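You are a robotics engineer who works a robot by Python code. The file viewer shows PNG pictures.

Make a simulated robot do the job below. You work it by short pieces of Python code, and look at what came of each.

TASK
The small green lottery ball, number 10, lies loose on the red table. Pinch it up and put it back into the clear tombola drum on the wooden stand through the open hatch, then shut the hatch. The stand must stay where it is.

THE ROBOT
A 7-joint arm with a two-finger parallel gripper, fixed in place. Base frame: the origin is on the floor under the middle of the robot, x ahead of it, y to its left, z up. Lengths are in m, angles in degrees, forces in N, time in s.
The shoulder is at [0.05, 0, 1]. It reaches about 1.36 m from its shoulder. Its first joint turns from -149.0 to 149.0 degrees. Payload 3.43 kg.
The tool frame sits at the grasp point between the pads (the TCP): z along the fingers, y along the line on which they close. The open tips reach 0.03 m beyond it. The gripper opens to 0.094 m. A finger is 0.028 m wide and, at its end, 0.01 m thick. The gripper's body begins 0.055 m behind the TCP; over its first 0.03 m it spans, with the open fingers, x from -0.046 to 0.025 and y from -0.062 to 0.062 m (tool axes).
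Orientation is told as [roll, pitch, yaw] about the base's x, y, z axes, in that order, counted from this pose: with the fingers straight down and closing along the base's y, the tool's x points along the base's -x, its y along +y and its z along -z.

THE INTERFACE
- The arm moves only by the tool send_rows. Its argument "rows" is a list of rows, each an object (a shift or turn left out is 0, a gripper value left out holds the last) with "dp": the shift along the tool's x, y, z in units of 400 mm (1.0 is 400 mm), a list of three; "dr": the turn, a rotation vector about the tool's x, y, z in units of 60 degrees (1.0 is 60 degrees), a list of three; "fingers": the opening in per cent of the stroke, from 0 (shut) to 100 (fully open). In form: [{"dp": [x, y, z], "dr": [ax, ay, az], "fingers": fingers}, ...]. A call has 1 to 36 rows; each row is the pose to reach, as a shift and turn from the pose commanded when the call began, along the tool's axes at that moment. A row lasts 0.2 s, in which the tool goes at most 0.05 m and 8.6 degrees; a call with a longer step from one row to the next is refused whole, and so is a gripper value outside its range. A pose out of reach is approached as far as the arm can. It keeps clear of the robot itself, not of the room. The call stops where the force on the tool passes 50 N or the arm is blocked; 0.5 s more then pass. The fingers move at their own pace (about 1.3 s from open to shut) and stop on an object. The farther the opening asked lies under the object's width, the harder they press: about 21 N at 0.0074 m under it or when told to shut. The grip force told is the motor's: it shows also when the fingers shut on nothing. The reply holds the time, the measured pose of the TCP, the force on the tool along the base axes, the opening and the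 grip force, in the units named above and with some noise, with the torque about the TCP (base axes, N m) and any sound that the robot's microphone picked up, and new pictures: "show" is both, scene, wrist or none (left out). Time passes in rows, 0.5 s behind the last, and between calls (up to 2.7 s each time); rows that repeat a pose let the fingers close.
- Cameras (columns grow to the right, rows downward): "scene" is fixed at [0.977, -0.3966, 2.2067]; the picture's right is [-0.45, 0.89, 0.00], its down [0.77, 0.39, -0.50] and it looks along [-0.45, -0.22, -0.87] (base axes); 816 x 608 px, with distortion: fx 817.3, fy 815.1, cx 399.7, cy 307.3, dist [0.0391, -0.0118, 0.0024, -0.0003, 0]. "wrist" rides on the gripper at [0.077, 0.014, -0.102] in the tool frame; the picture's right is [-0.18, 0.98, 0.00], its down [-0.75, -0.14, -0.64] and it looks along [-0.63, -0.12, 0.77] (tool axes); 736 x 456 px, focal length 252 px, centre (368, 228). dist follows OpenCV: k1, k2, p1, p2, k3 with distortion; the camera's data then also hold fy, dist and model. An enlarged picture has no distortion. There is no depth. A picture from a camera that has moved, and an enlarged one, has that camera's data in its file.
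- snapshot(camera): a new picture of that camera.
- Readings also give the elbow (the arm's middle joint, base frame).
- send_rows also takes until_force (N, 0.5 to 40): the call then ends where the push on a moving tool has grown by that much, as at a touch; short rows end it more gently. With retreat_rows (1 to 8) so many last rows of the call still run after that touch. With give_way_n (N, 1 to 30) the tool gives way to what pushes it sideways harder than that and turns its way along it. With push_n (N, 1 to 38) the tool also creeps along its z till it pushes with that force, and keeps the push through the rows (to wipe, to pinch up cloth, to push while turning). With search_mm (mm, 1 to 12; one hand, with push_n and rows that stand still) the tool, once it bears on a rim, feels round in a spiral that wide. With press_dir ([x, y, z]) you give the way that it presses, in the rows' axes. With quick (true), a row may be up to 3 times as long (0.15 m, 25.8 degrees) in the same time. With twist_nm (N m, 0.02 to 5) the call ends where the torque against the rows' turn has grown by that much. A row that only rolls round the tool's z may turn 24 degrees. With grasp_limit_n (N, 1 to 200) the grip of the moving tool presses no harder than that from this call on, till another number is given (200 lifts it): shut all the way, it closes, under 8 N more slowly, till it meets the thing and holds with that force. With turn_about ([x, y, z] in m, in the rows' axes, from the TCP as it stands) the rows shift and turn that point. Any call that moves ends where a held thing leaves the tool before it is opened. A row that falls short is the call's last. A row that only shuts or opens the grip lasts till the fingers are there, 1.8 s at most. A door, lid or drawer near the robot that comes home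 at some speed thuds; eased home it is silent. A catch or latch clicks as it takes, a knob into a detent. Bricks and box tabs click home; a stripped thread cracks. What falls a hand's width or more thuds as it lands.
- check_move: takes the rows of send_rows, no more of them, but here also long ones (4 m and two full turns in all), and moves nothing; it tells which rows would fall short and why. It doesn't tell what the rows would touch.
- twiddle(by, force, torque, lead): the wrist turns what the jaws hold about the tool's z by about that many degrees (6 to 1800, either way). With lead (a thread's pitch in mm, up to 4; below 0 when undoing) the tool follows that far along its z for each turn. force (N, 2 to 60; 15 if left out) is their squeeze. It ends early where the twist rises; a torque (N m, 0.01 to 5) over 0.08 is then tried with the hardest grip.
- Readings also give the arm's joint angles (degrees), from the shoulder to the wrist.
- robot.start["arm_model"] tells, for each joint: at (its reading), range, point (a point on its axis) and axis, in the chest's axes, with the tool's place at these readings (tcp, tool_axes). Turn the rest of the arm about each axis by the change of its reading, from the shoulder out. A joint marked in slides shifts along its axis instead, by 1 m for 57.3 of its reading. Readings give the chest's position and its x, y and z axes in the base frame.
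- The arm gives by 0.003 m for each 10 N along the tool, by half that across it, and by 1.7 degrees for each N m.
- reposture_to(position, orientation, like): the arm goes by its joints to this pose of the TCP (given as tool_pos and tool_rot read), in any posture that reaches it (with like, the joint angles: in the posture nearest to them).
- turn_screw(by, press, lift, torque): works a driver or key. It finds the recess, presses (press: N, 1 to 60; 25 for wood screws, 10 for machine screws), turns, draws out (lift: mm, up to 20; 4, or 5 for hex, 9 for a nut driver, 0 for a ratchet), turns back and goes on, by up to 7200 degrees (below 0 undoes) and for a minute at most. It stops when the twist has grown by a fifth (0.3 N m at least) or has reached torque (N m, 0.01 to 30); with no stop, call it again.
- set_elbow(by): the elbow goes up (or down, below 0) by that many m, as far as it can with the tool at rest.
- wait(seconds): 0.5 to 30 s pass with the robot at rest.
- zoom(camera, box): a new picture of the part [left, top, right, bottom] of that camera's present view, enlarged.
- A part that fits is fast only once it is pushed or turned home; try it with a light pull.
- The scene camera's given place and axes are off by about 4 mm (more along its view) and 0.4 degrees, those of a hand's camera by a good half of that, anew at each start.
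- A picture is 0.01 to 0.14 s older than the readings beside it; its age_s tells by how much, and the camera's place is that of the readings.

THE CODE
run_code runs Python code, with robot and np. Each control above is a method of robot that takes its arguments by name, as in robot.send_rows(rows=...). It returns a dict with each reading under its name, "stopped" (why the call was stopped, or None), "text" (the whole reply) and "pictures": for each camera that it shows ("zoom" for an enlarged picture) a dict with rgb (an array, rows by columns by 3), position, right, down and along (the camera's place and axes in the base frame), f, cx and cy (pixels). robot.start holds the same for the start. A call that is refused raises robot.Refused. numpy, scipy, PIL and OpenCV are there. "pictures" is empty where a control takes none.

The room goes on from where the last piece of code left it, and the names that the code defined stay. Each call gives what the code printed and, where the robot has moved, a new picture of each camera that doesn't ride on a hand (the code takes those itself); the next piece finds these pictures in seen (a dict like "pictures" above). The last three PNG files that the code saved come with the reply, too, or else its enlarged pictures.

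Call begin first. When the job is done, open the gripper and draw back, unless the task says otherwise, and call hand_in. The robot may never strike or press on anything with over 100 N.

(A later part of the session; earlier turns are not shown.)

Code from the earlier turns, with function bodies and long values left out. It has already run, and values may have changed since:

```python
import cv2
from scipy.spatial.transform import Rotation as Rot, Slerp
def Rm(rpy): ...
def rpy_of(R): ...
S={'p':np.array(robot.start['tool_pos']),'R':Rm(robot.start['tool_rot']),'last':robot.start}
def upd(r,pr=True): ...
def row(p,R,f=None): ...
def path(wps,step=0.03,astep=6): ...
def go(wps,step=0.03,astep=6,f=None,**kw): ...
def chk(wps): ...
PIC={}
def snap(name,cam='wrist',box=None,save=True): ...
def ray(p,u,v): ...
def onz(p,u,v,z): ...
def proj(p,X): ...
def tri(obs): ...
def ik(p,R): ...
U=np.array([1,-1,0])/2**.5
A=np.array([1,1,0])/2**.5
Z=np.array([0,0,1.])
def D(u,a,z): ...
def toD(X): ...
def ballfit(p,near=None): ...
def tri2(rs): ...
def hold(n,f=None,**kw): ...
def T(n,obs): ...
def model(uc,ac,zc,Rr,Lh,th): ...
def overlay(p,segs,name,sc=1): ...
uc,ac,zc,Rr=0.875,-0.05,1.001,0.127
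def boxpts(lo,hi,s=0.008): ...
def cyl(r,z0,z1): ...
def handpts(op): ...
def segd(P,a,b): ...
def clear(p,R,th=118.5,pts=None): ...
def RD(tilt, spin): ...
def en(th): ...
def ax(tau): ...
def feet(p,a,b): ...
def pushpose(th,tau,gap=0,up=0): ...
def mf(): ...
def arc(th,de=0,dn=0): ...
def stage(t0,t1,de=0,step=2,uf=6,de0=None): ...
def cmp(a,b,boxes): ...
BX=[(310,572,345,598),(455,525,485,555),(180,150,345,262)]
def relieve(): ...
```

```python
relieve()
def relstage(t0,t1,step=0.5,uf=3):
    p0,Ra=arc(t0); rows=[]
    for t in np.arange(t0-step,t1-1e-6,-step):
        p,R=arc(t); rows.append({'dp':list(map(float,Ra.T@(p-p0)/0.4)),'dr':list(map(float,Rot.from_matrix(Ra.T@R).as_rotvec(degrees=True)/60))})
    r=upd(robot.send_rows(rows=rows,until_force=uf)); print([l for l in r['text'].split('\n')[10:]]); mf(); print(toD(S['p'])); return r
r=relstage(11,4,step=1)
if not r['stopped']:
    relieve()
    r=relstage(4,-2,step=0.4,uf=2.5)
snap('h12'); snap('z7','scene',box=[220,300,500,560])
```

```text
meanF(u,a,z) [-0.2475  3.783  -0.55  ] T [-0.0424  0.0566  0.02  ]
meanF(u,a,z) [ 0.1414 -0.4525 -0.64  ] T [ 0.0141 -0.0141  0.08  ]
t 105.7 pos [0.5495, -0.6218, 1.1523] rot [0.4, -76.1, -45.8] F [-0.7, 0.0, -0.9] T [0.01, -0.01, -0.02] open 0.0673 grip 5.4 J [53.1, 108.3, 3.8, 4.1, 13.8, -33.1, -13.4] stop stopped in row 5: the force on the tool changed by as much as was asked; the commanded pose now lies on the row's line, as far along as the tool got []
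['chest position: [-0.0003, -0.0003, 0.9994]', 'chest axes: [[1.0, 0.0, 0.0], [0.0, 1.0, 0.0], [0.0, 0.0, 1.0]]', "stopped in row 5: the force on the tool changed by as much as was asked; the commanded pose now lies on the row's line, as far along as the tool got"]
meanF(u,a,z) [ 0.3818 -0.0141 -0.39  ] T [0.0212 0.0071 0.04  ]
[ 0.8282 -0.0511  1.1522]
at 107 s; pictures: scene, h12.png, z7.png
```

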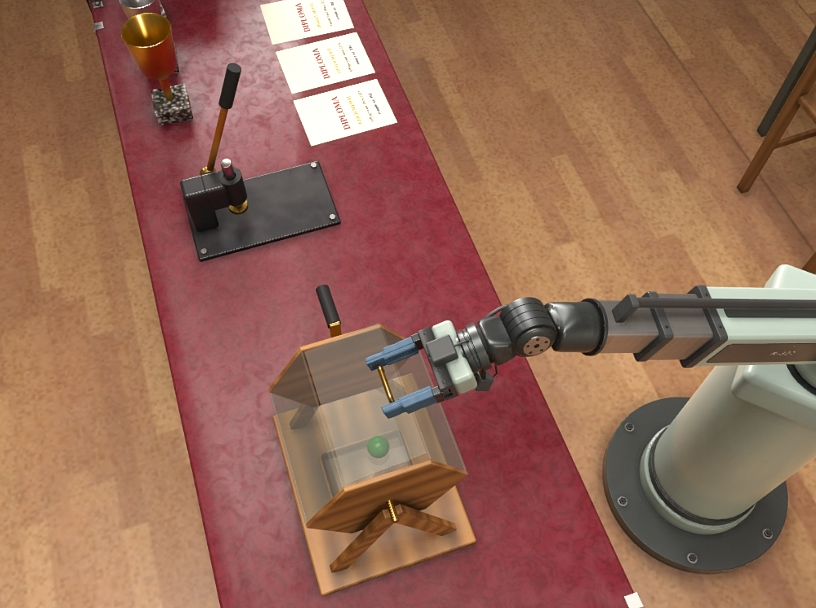

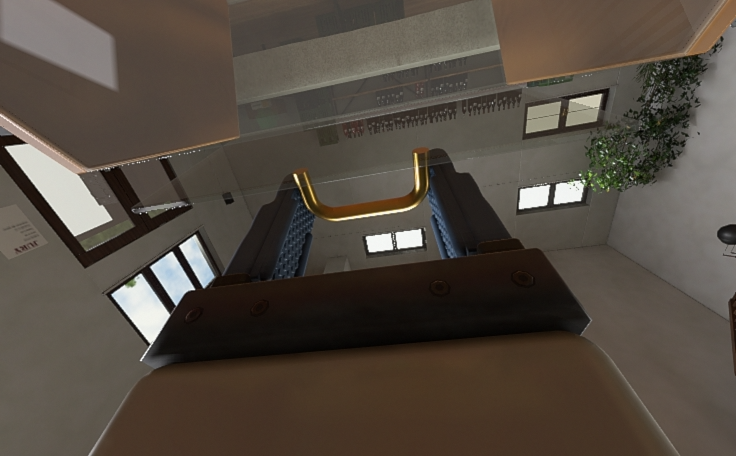

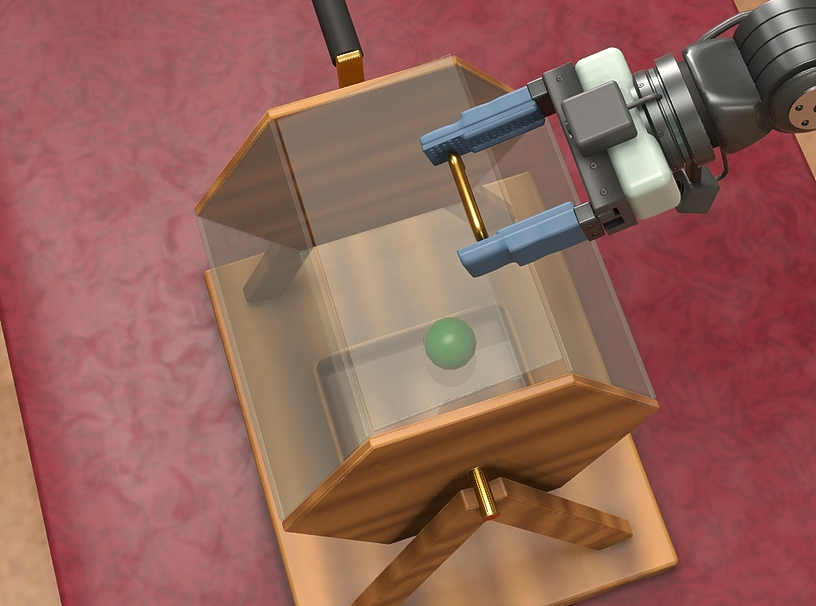

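```python
def rel(vec,n,rot=0,**kw):
    rows=[{'dp':list(map(float,S['R'].T@(vec*(i+1)/n)/0.4)),'dr':list(map(float,S['R'].T@(-A*rot*(i+1)/n)/60))} for i in range(n)]
    r=upd(robot.send_rows(rows=rows,**kw)); print([l for l in r['text'].split('\n')[12:]]); return r
for k,(du,dz) in enumerate([(-0.0013,-0.005),(-0.0011,-0.005),(-0.0005,-0.003),(-0.0003,-0.002)]):
    r=rel(du*U+dz*Z,6,until_force=3.5); F=mf(); print(toD(S['p']))
    if abs(F@A)>1.5: relieve()
    if F[2]>0.3: break
snap('h13'); snap('z7','scene',box=[220,300,500,560])
```

```text
t 108.5 pos [0.5492, -0.6231, 1.1472] rot [0.5, -76.1, -45.9] F [0.6, 0.1, -1.8] T [0.04, -0.04, -0.02] open 0.0673 grip 5.6 J [53.1, 108.0, 3.8, 4.0, 14.0, -32.8, -13.6] stop stopped in row 6: the force on the tool changed by as much as was asked; the commanded pose now lies on the row's line, as far along as the tool got []
["stopped in row 6: the force on the tool changed by as much as was asked; the commanded pose now lies on the row's line, as far along as the tool got"]
meanF(u,a,z) [-0.2687  0.0424 -0.58  ] T [ 0.099   0.0141 -0.04  ]
[ 0.8288 -0.0523  1.1468]
t 110.8 pos [0.5489, -0.6207, 1.1431] rot [0.4, -76.5, -45.6] F [0.3, 0.8, -2.8] T [0.06, 0.01, 0.07] open 0.0673 grip 6.3 J [53.1, 107.4, 3.7, 3.9, 14.5, -31.9, -14.1] stop None []
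[]
meanF(u,a,z) [ 0.1556  0.4384 -2.83  ] T [0.0495 0.0354 0.02  ]
[ 0.8272 -0.0508  1.1433]
t 113.0 pos [0.5479, -0.621, 1.1392] rot [0.2, -76.5, -45.7] F [2.8, 1.4, -3.7] T [0.06, 0.0, -0.03] open 0.0673 grip 5.4 J [53.2, 107.1, 3.7, 3.9, 14.7, -31.7, -14.4] stop None []
[]
meanF(u,a,z) [ 0.3323  3.4153 -3.78  ] T [0.0495 0.0071 0.    ]
[ 0.8267 -0.0517  1.1392]
meanF(u,a,z) [ 1.6263  2.4183 -4.03  ] T [0.0141 0.0141 0.02  ]
meanF(u,a,z) [ 0.7    -0.1202 -4.37  ] T [0.0283 0.0707 0.04  ]
t 117.4 pos [0.5487, -0.6223, 1.1366] rot [0.1, -76.4, -45.5] F [3.1, 0.3, -4.0] T [0.03, -0.01, -0.02] open 0.0673 grip 5.6 J [53.2, 106.9, 3.6, 3.9, 14.7, -31.4, -14.5] stop None []
[]
meanF(u,a,z) [ 2.4395  2.0577 -4.69  ] T [ 0.0354 -0.0354 -0.02  ]
[ 0.8279 -0.052   1.1365]
meanF(u,a,z) [ 2.2345  1.8243 -4.9   ] T [-0.0212  0.0354 -0.02  ]
meanF(u,a,z) [ 1.6758 -1.0536 -3.92  ] T [-0.0071  0.0495  0.01  ]
at 120 s; pictures: scene, h13.png, z7.png
```

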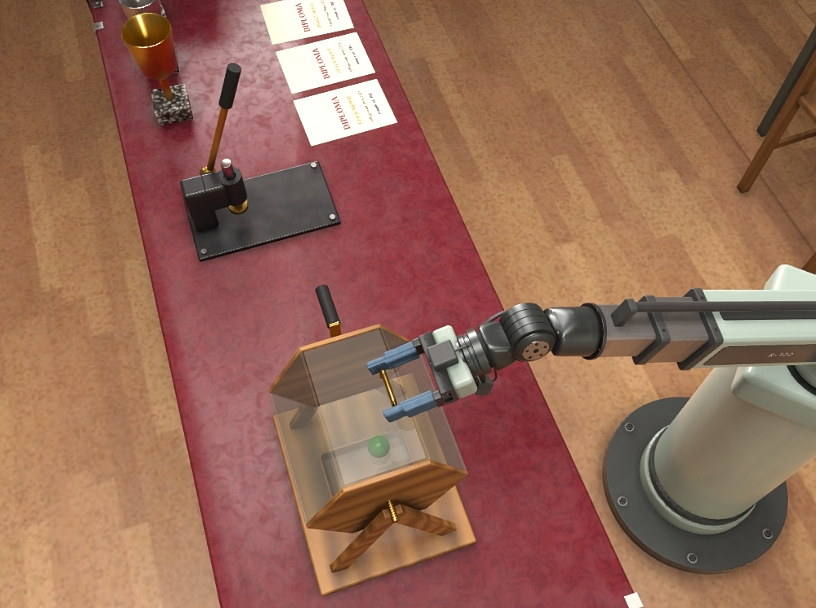

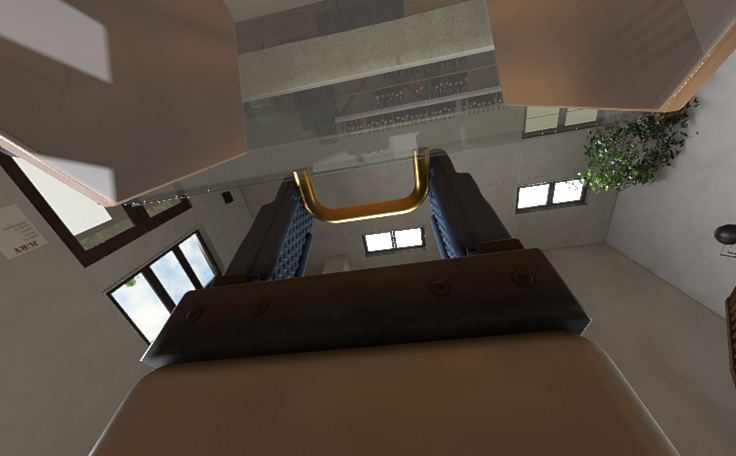

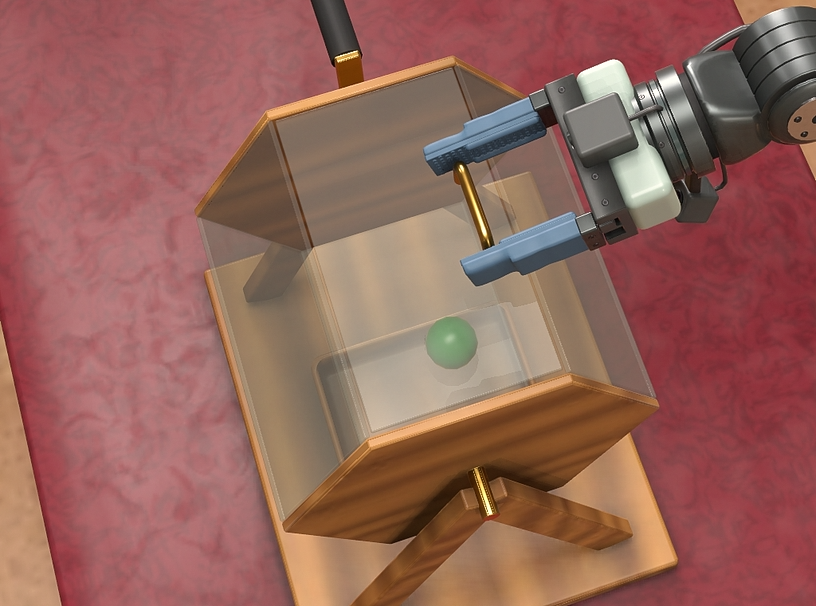

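```python
for k in range(4):
    r=rel(-0.001*Z+0.0002*U,3); F=mf(); print(toD(S['p']))
    if abs(F@A)>2.5: relieve()
    if F[2]>-1: break
snap('h14'); snap('z7','scene',box=[220,300,500,560])
```

```text
t 121.0 pos [0.5486, -0.6221, 1.1365] rot [0.1, -76.5, -45.4] F [-0.1, -2.3, -5.3] T [0.04, 0.01, 0.03] open 0.0673 grip 5.5 J [53.1, 106.9, 3.6, 3.9, 14.6, -31.4, -14.4] stop None []
[]
meanF(u,a,z) [ 1.6051 -1.5768 -4.47  ] T [ 0.0424  0.0707 -0.04  ]
[ 0.8277 -0.0519  1.1365]
t 122.7 pos [0.5491, -0.6205, 1.136] rot [0.1, -76.6, -45.4] F [-0.3, -2.7, -2.5] T [0.0, -0.03, -0.07] open 0.0673 grip 5.4 J [53.1, 106.8, 3.6, 3.9, 14.7, -31.2, -14.5] stop None [('heard', 'click')]
['heard: click']
meanF(u,a,z) [ 1.7395 -1.7819 -2.09  ] T [ 0.    0.   -0.02]
[ 0.8269 -0.0505  1.1358]
t 124.2 pos [0.5487, -0.6201, 1.1355] rot [0.0, -76.6, -45.4] F [-1.0, -1.2, -1.4] T [-0.01, 0.0, -0.03] open 0.0673 grip 5.1 J [53.1, 106.8, 3.6, 3.9, 14.7, -31.2, -14.5] stop None []
[]
meanF(u,a,z) [-0.5657 -0.5233 -1.2   ] T [0. 0. 0.]
[ 0.8266 -0.0505  1.1355]
t 125.7 pos [0.5479, -0.6217, 1.1357] rot [0.0, -76.6, -45.4] F [0.5, -0.8, 2.1] T [-0.04, -0.02, -0.05] open 0.0673 grip 5.6 J [53.1, 106.7, 3.6, 3.8, 14.8, -31.1, -14.5] stop None []
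[]
meanF(u,a,z) [-0.1697 -0.099   2.61  ] T [-0.0212 -0.0354 -0.02  ]
[ 0.8269 -0.0522  1.1357]
at 127 s; pictures: scene, h14.png, z7.png
```

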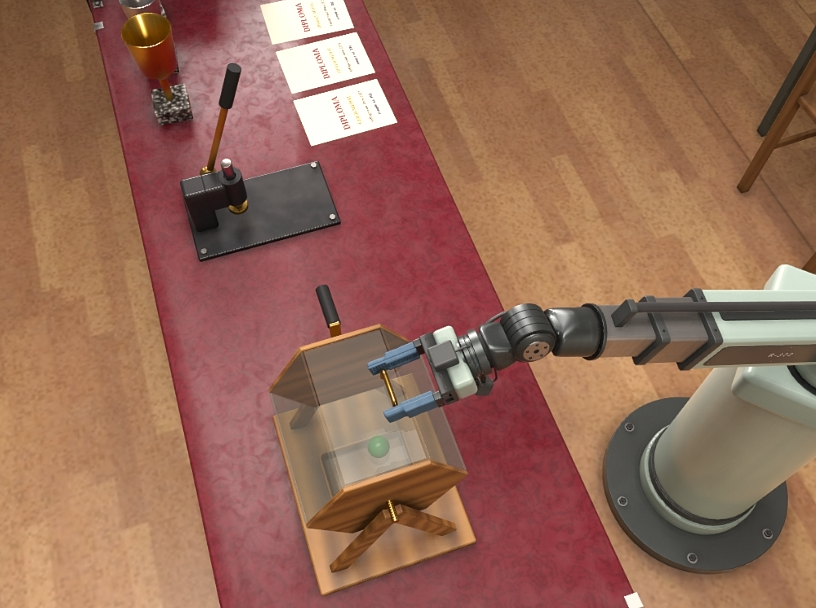

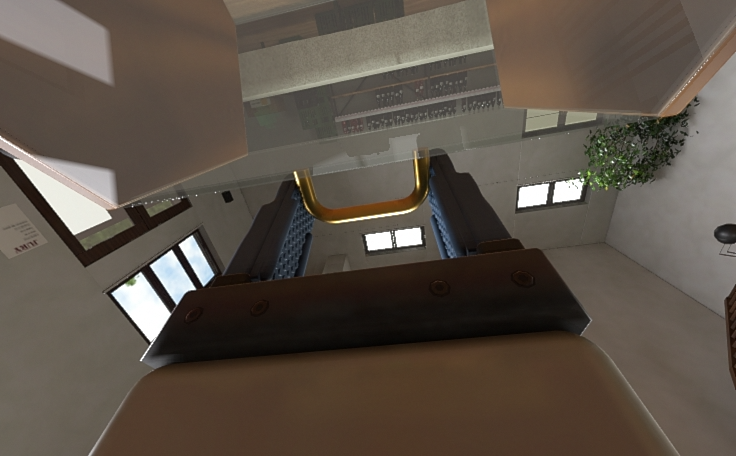

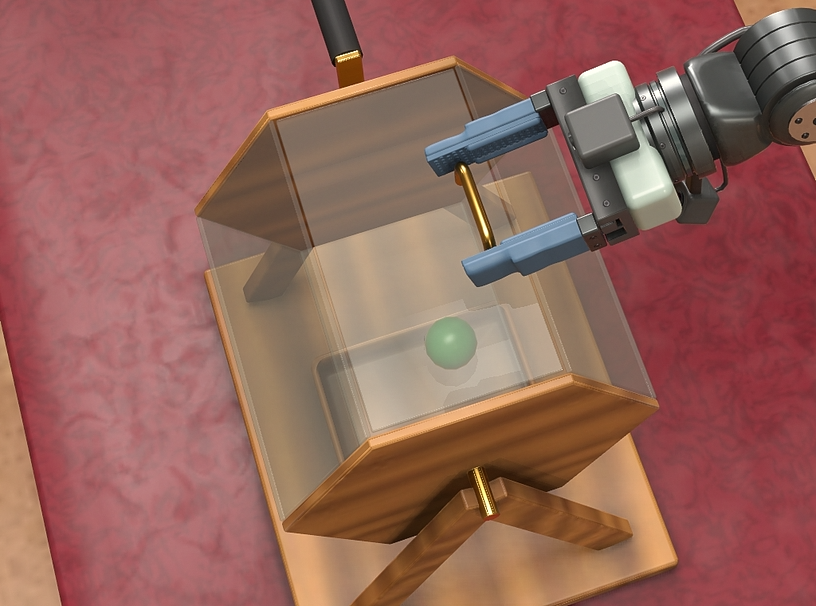

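```python
hold(6,f=100,grasp_limit_n=200); mf()
r=rel(0.025*Z-0.012*U,8,until_force=4)
if not r['stopped']:
    W=[(D(0.76,ac,1.21),RD(65,0)),(D(0.70,ac,1.24),RD(30,0))]
    c=chk(path(W))
    if 'every row' in c['text']:
        go(W,step=0.015,astep=4)
        snap('e1',box=[200,0,540,240])
        W=[(D(0.66,0.22,1.22),Rm([0,-30,-45]))]
        if 'every row' in chk(path(W))['text']: go(W,step=0.025)
upd(robot.wait(seconds=3))
snap('e2','scene',box=[220,270,520,608])
print(cmp(PIC['s0']['rgb'],snap('s2','scene',save=False)['rgb'],BX))
```

```text
t 128.3 pos [0.5492, -0.6215, 1.1338] rot [0.0, -76.7, -45.3] F [0.1, 0.3, -0.2] T [0.03, -0.05, -0.01] open 0.0941 grip 0.1 J [53.1, 106.6, 3.6, 3.8, 14.8, -31.0, -14.6] stop None []
meanF(u,a,z) [-0.0212 -0.0778 -0.05  ] T [-0.0071 -0.0071  0.    ]
t 131.1 pos [0.5402, -0.6117, 1.1579] rot [0.0, -76.5, -45.2] F [-0.4, 0.1, -0.7] T [-0.04, 0.0, 0.0] open 0.0941 grip 0.0 J [53.2, 109.1, 3.5, 3.7, 14.0, -33.3, -13.6] stop None []
[]
every row is in reach
t 134.5 pos [0.4609, -0.5307, 1.242] rot [0.3, -30.0, -45.1] F [0.0, 0.4, 0.1] T [0.0, -0.02, 0.02] open 0.0941 grip 0.0 J [53.6, 125.9, 5.8, 6.1, 4.5, -96.2, -6.9] stop None []
every row is in reach
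t 137.3 pos [0.6198, -0.3118, 1.2169] rot [-0.2, -30.0, -45.0] F [0.4, 0.3, 0.0] T [0.02, -0.04, 0.01] open 0.0941 grip 0.0 J [25.7, 125.1, 5.0, 5.3, -9.7, -96.5, 15.8] stop None []
t 140.3 pos [0.6196, -0.312, 1.217] rot [-0.2, -30.0, -45.0] F [-0.1, -0.6, 0.3] T [0.03, -0.02, -0.01] open 0.0941 grip 0.1 J [25.7, 125.1, 5.0, 5.3, -9.7, -96.5, 15.8] stop None []
[(0.0, -0.75, 1.0), (0.0, -1.0, 1.0), (0.0, 0.0, 0.99)]
at 140 s; pictures: scene, e1.png, e2.png
```

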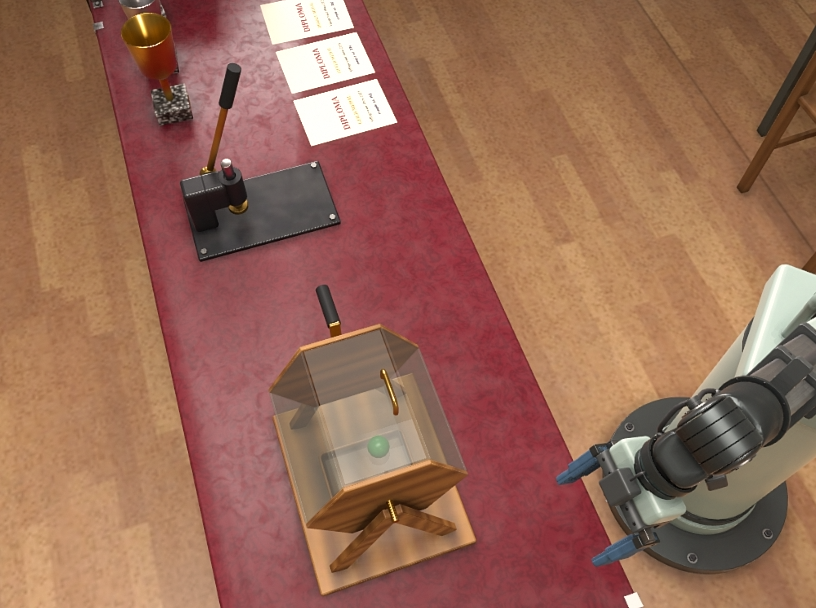

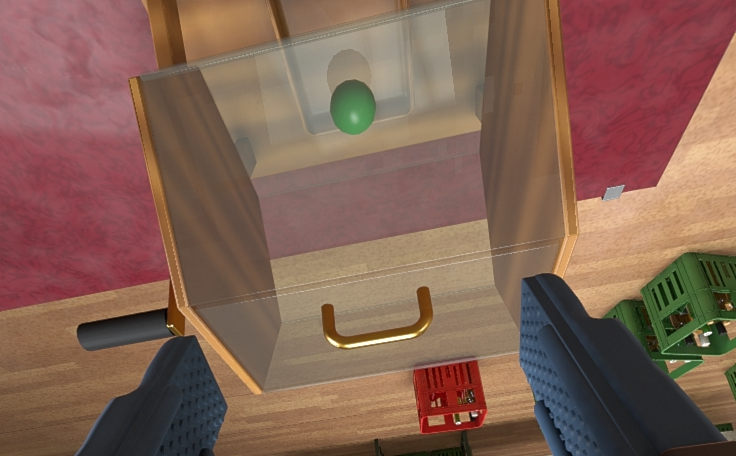

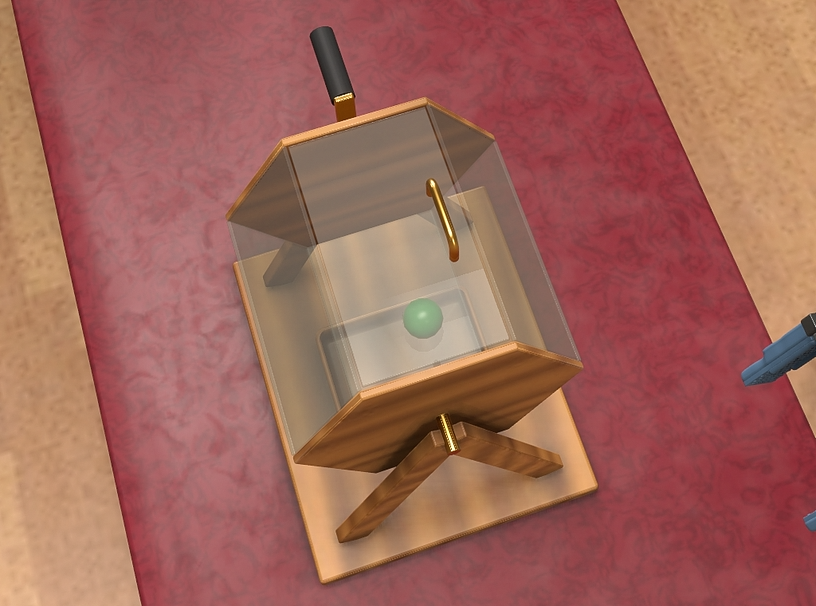

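Request:
hand_in()

```text
Handed in.
```

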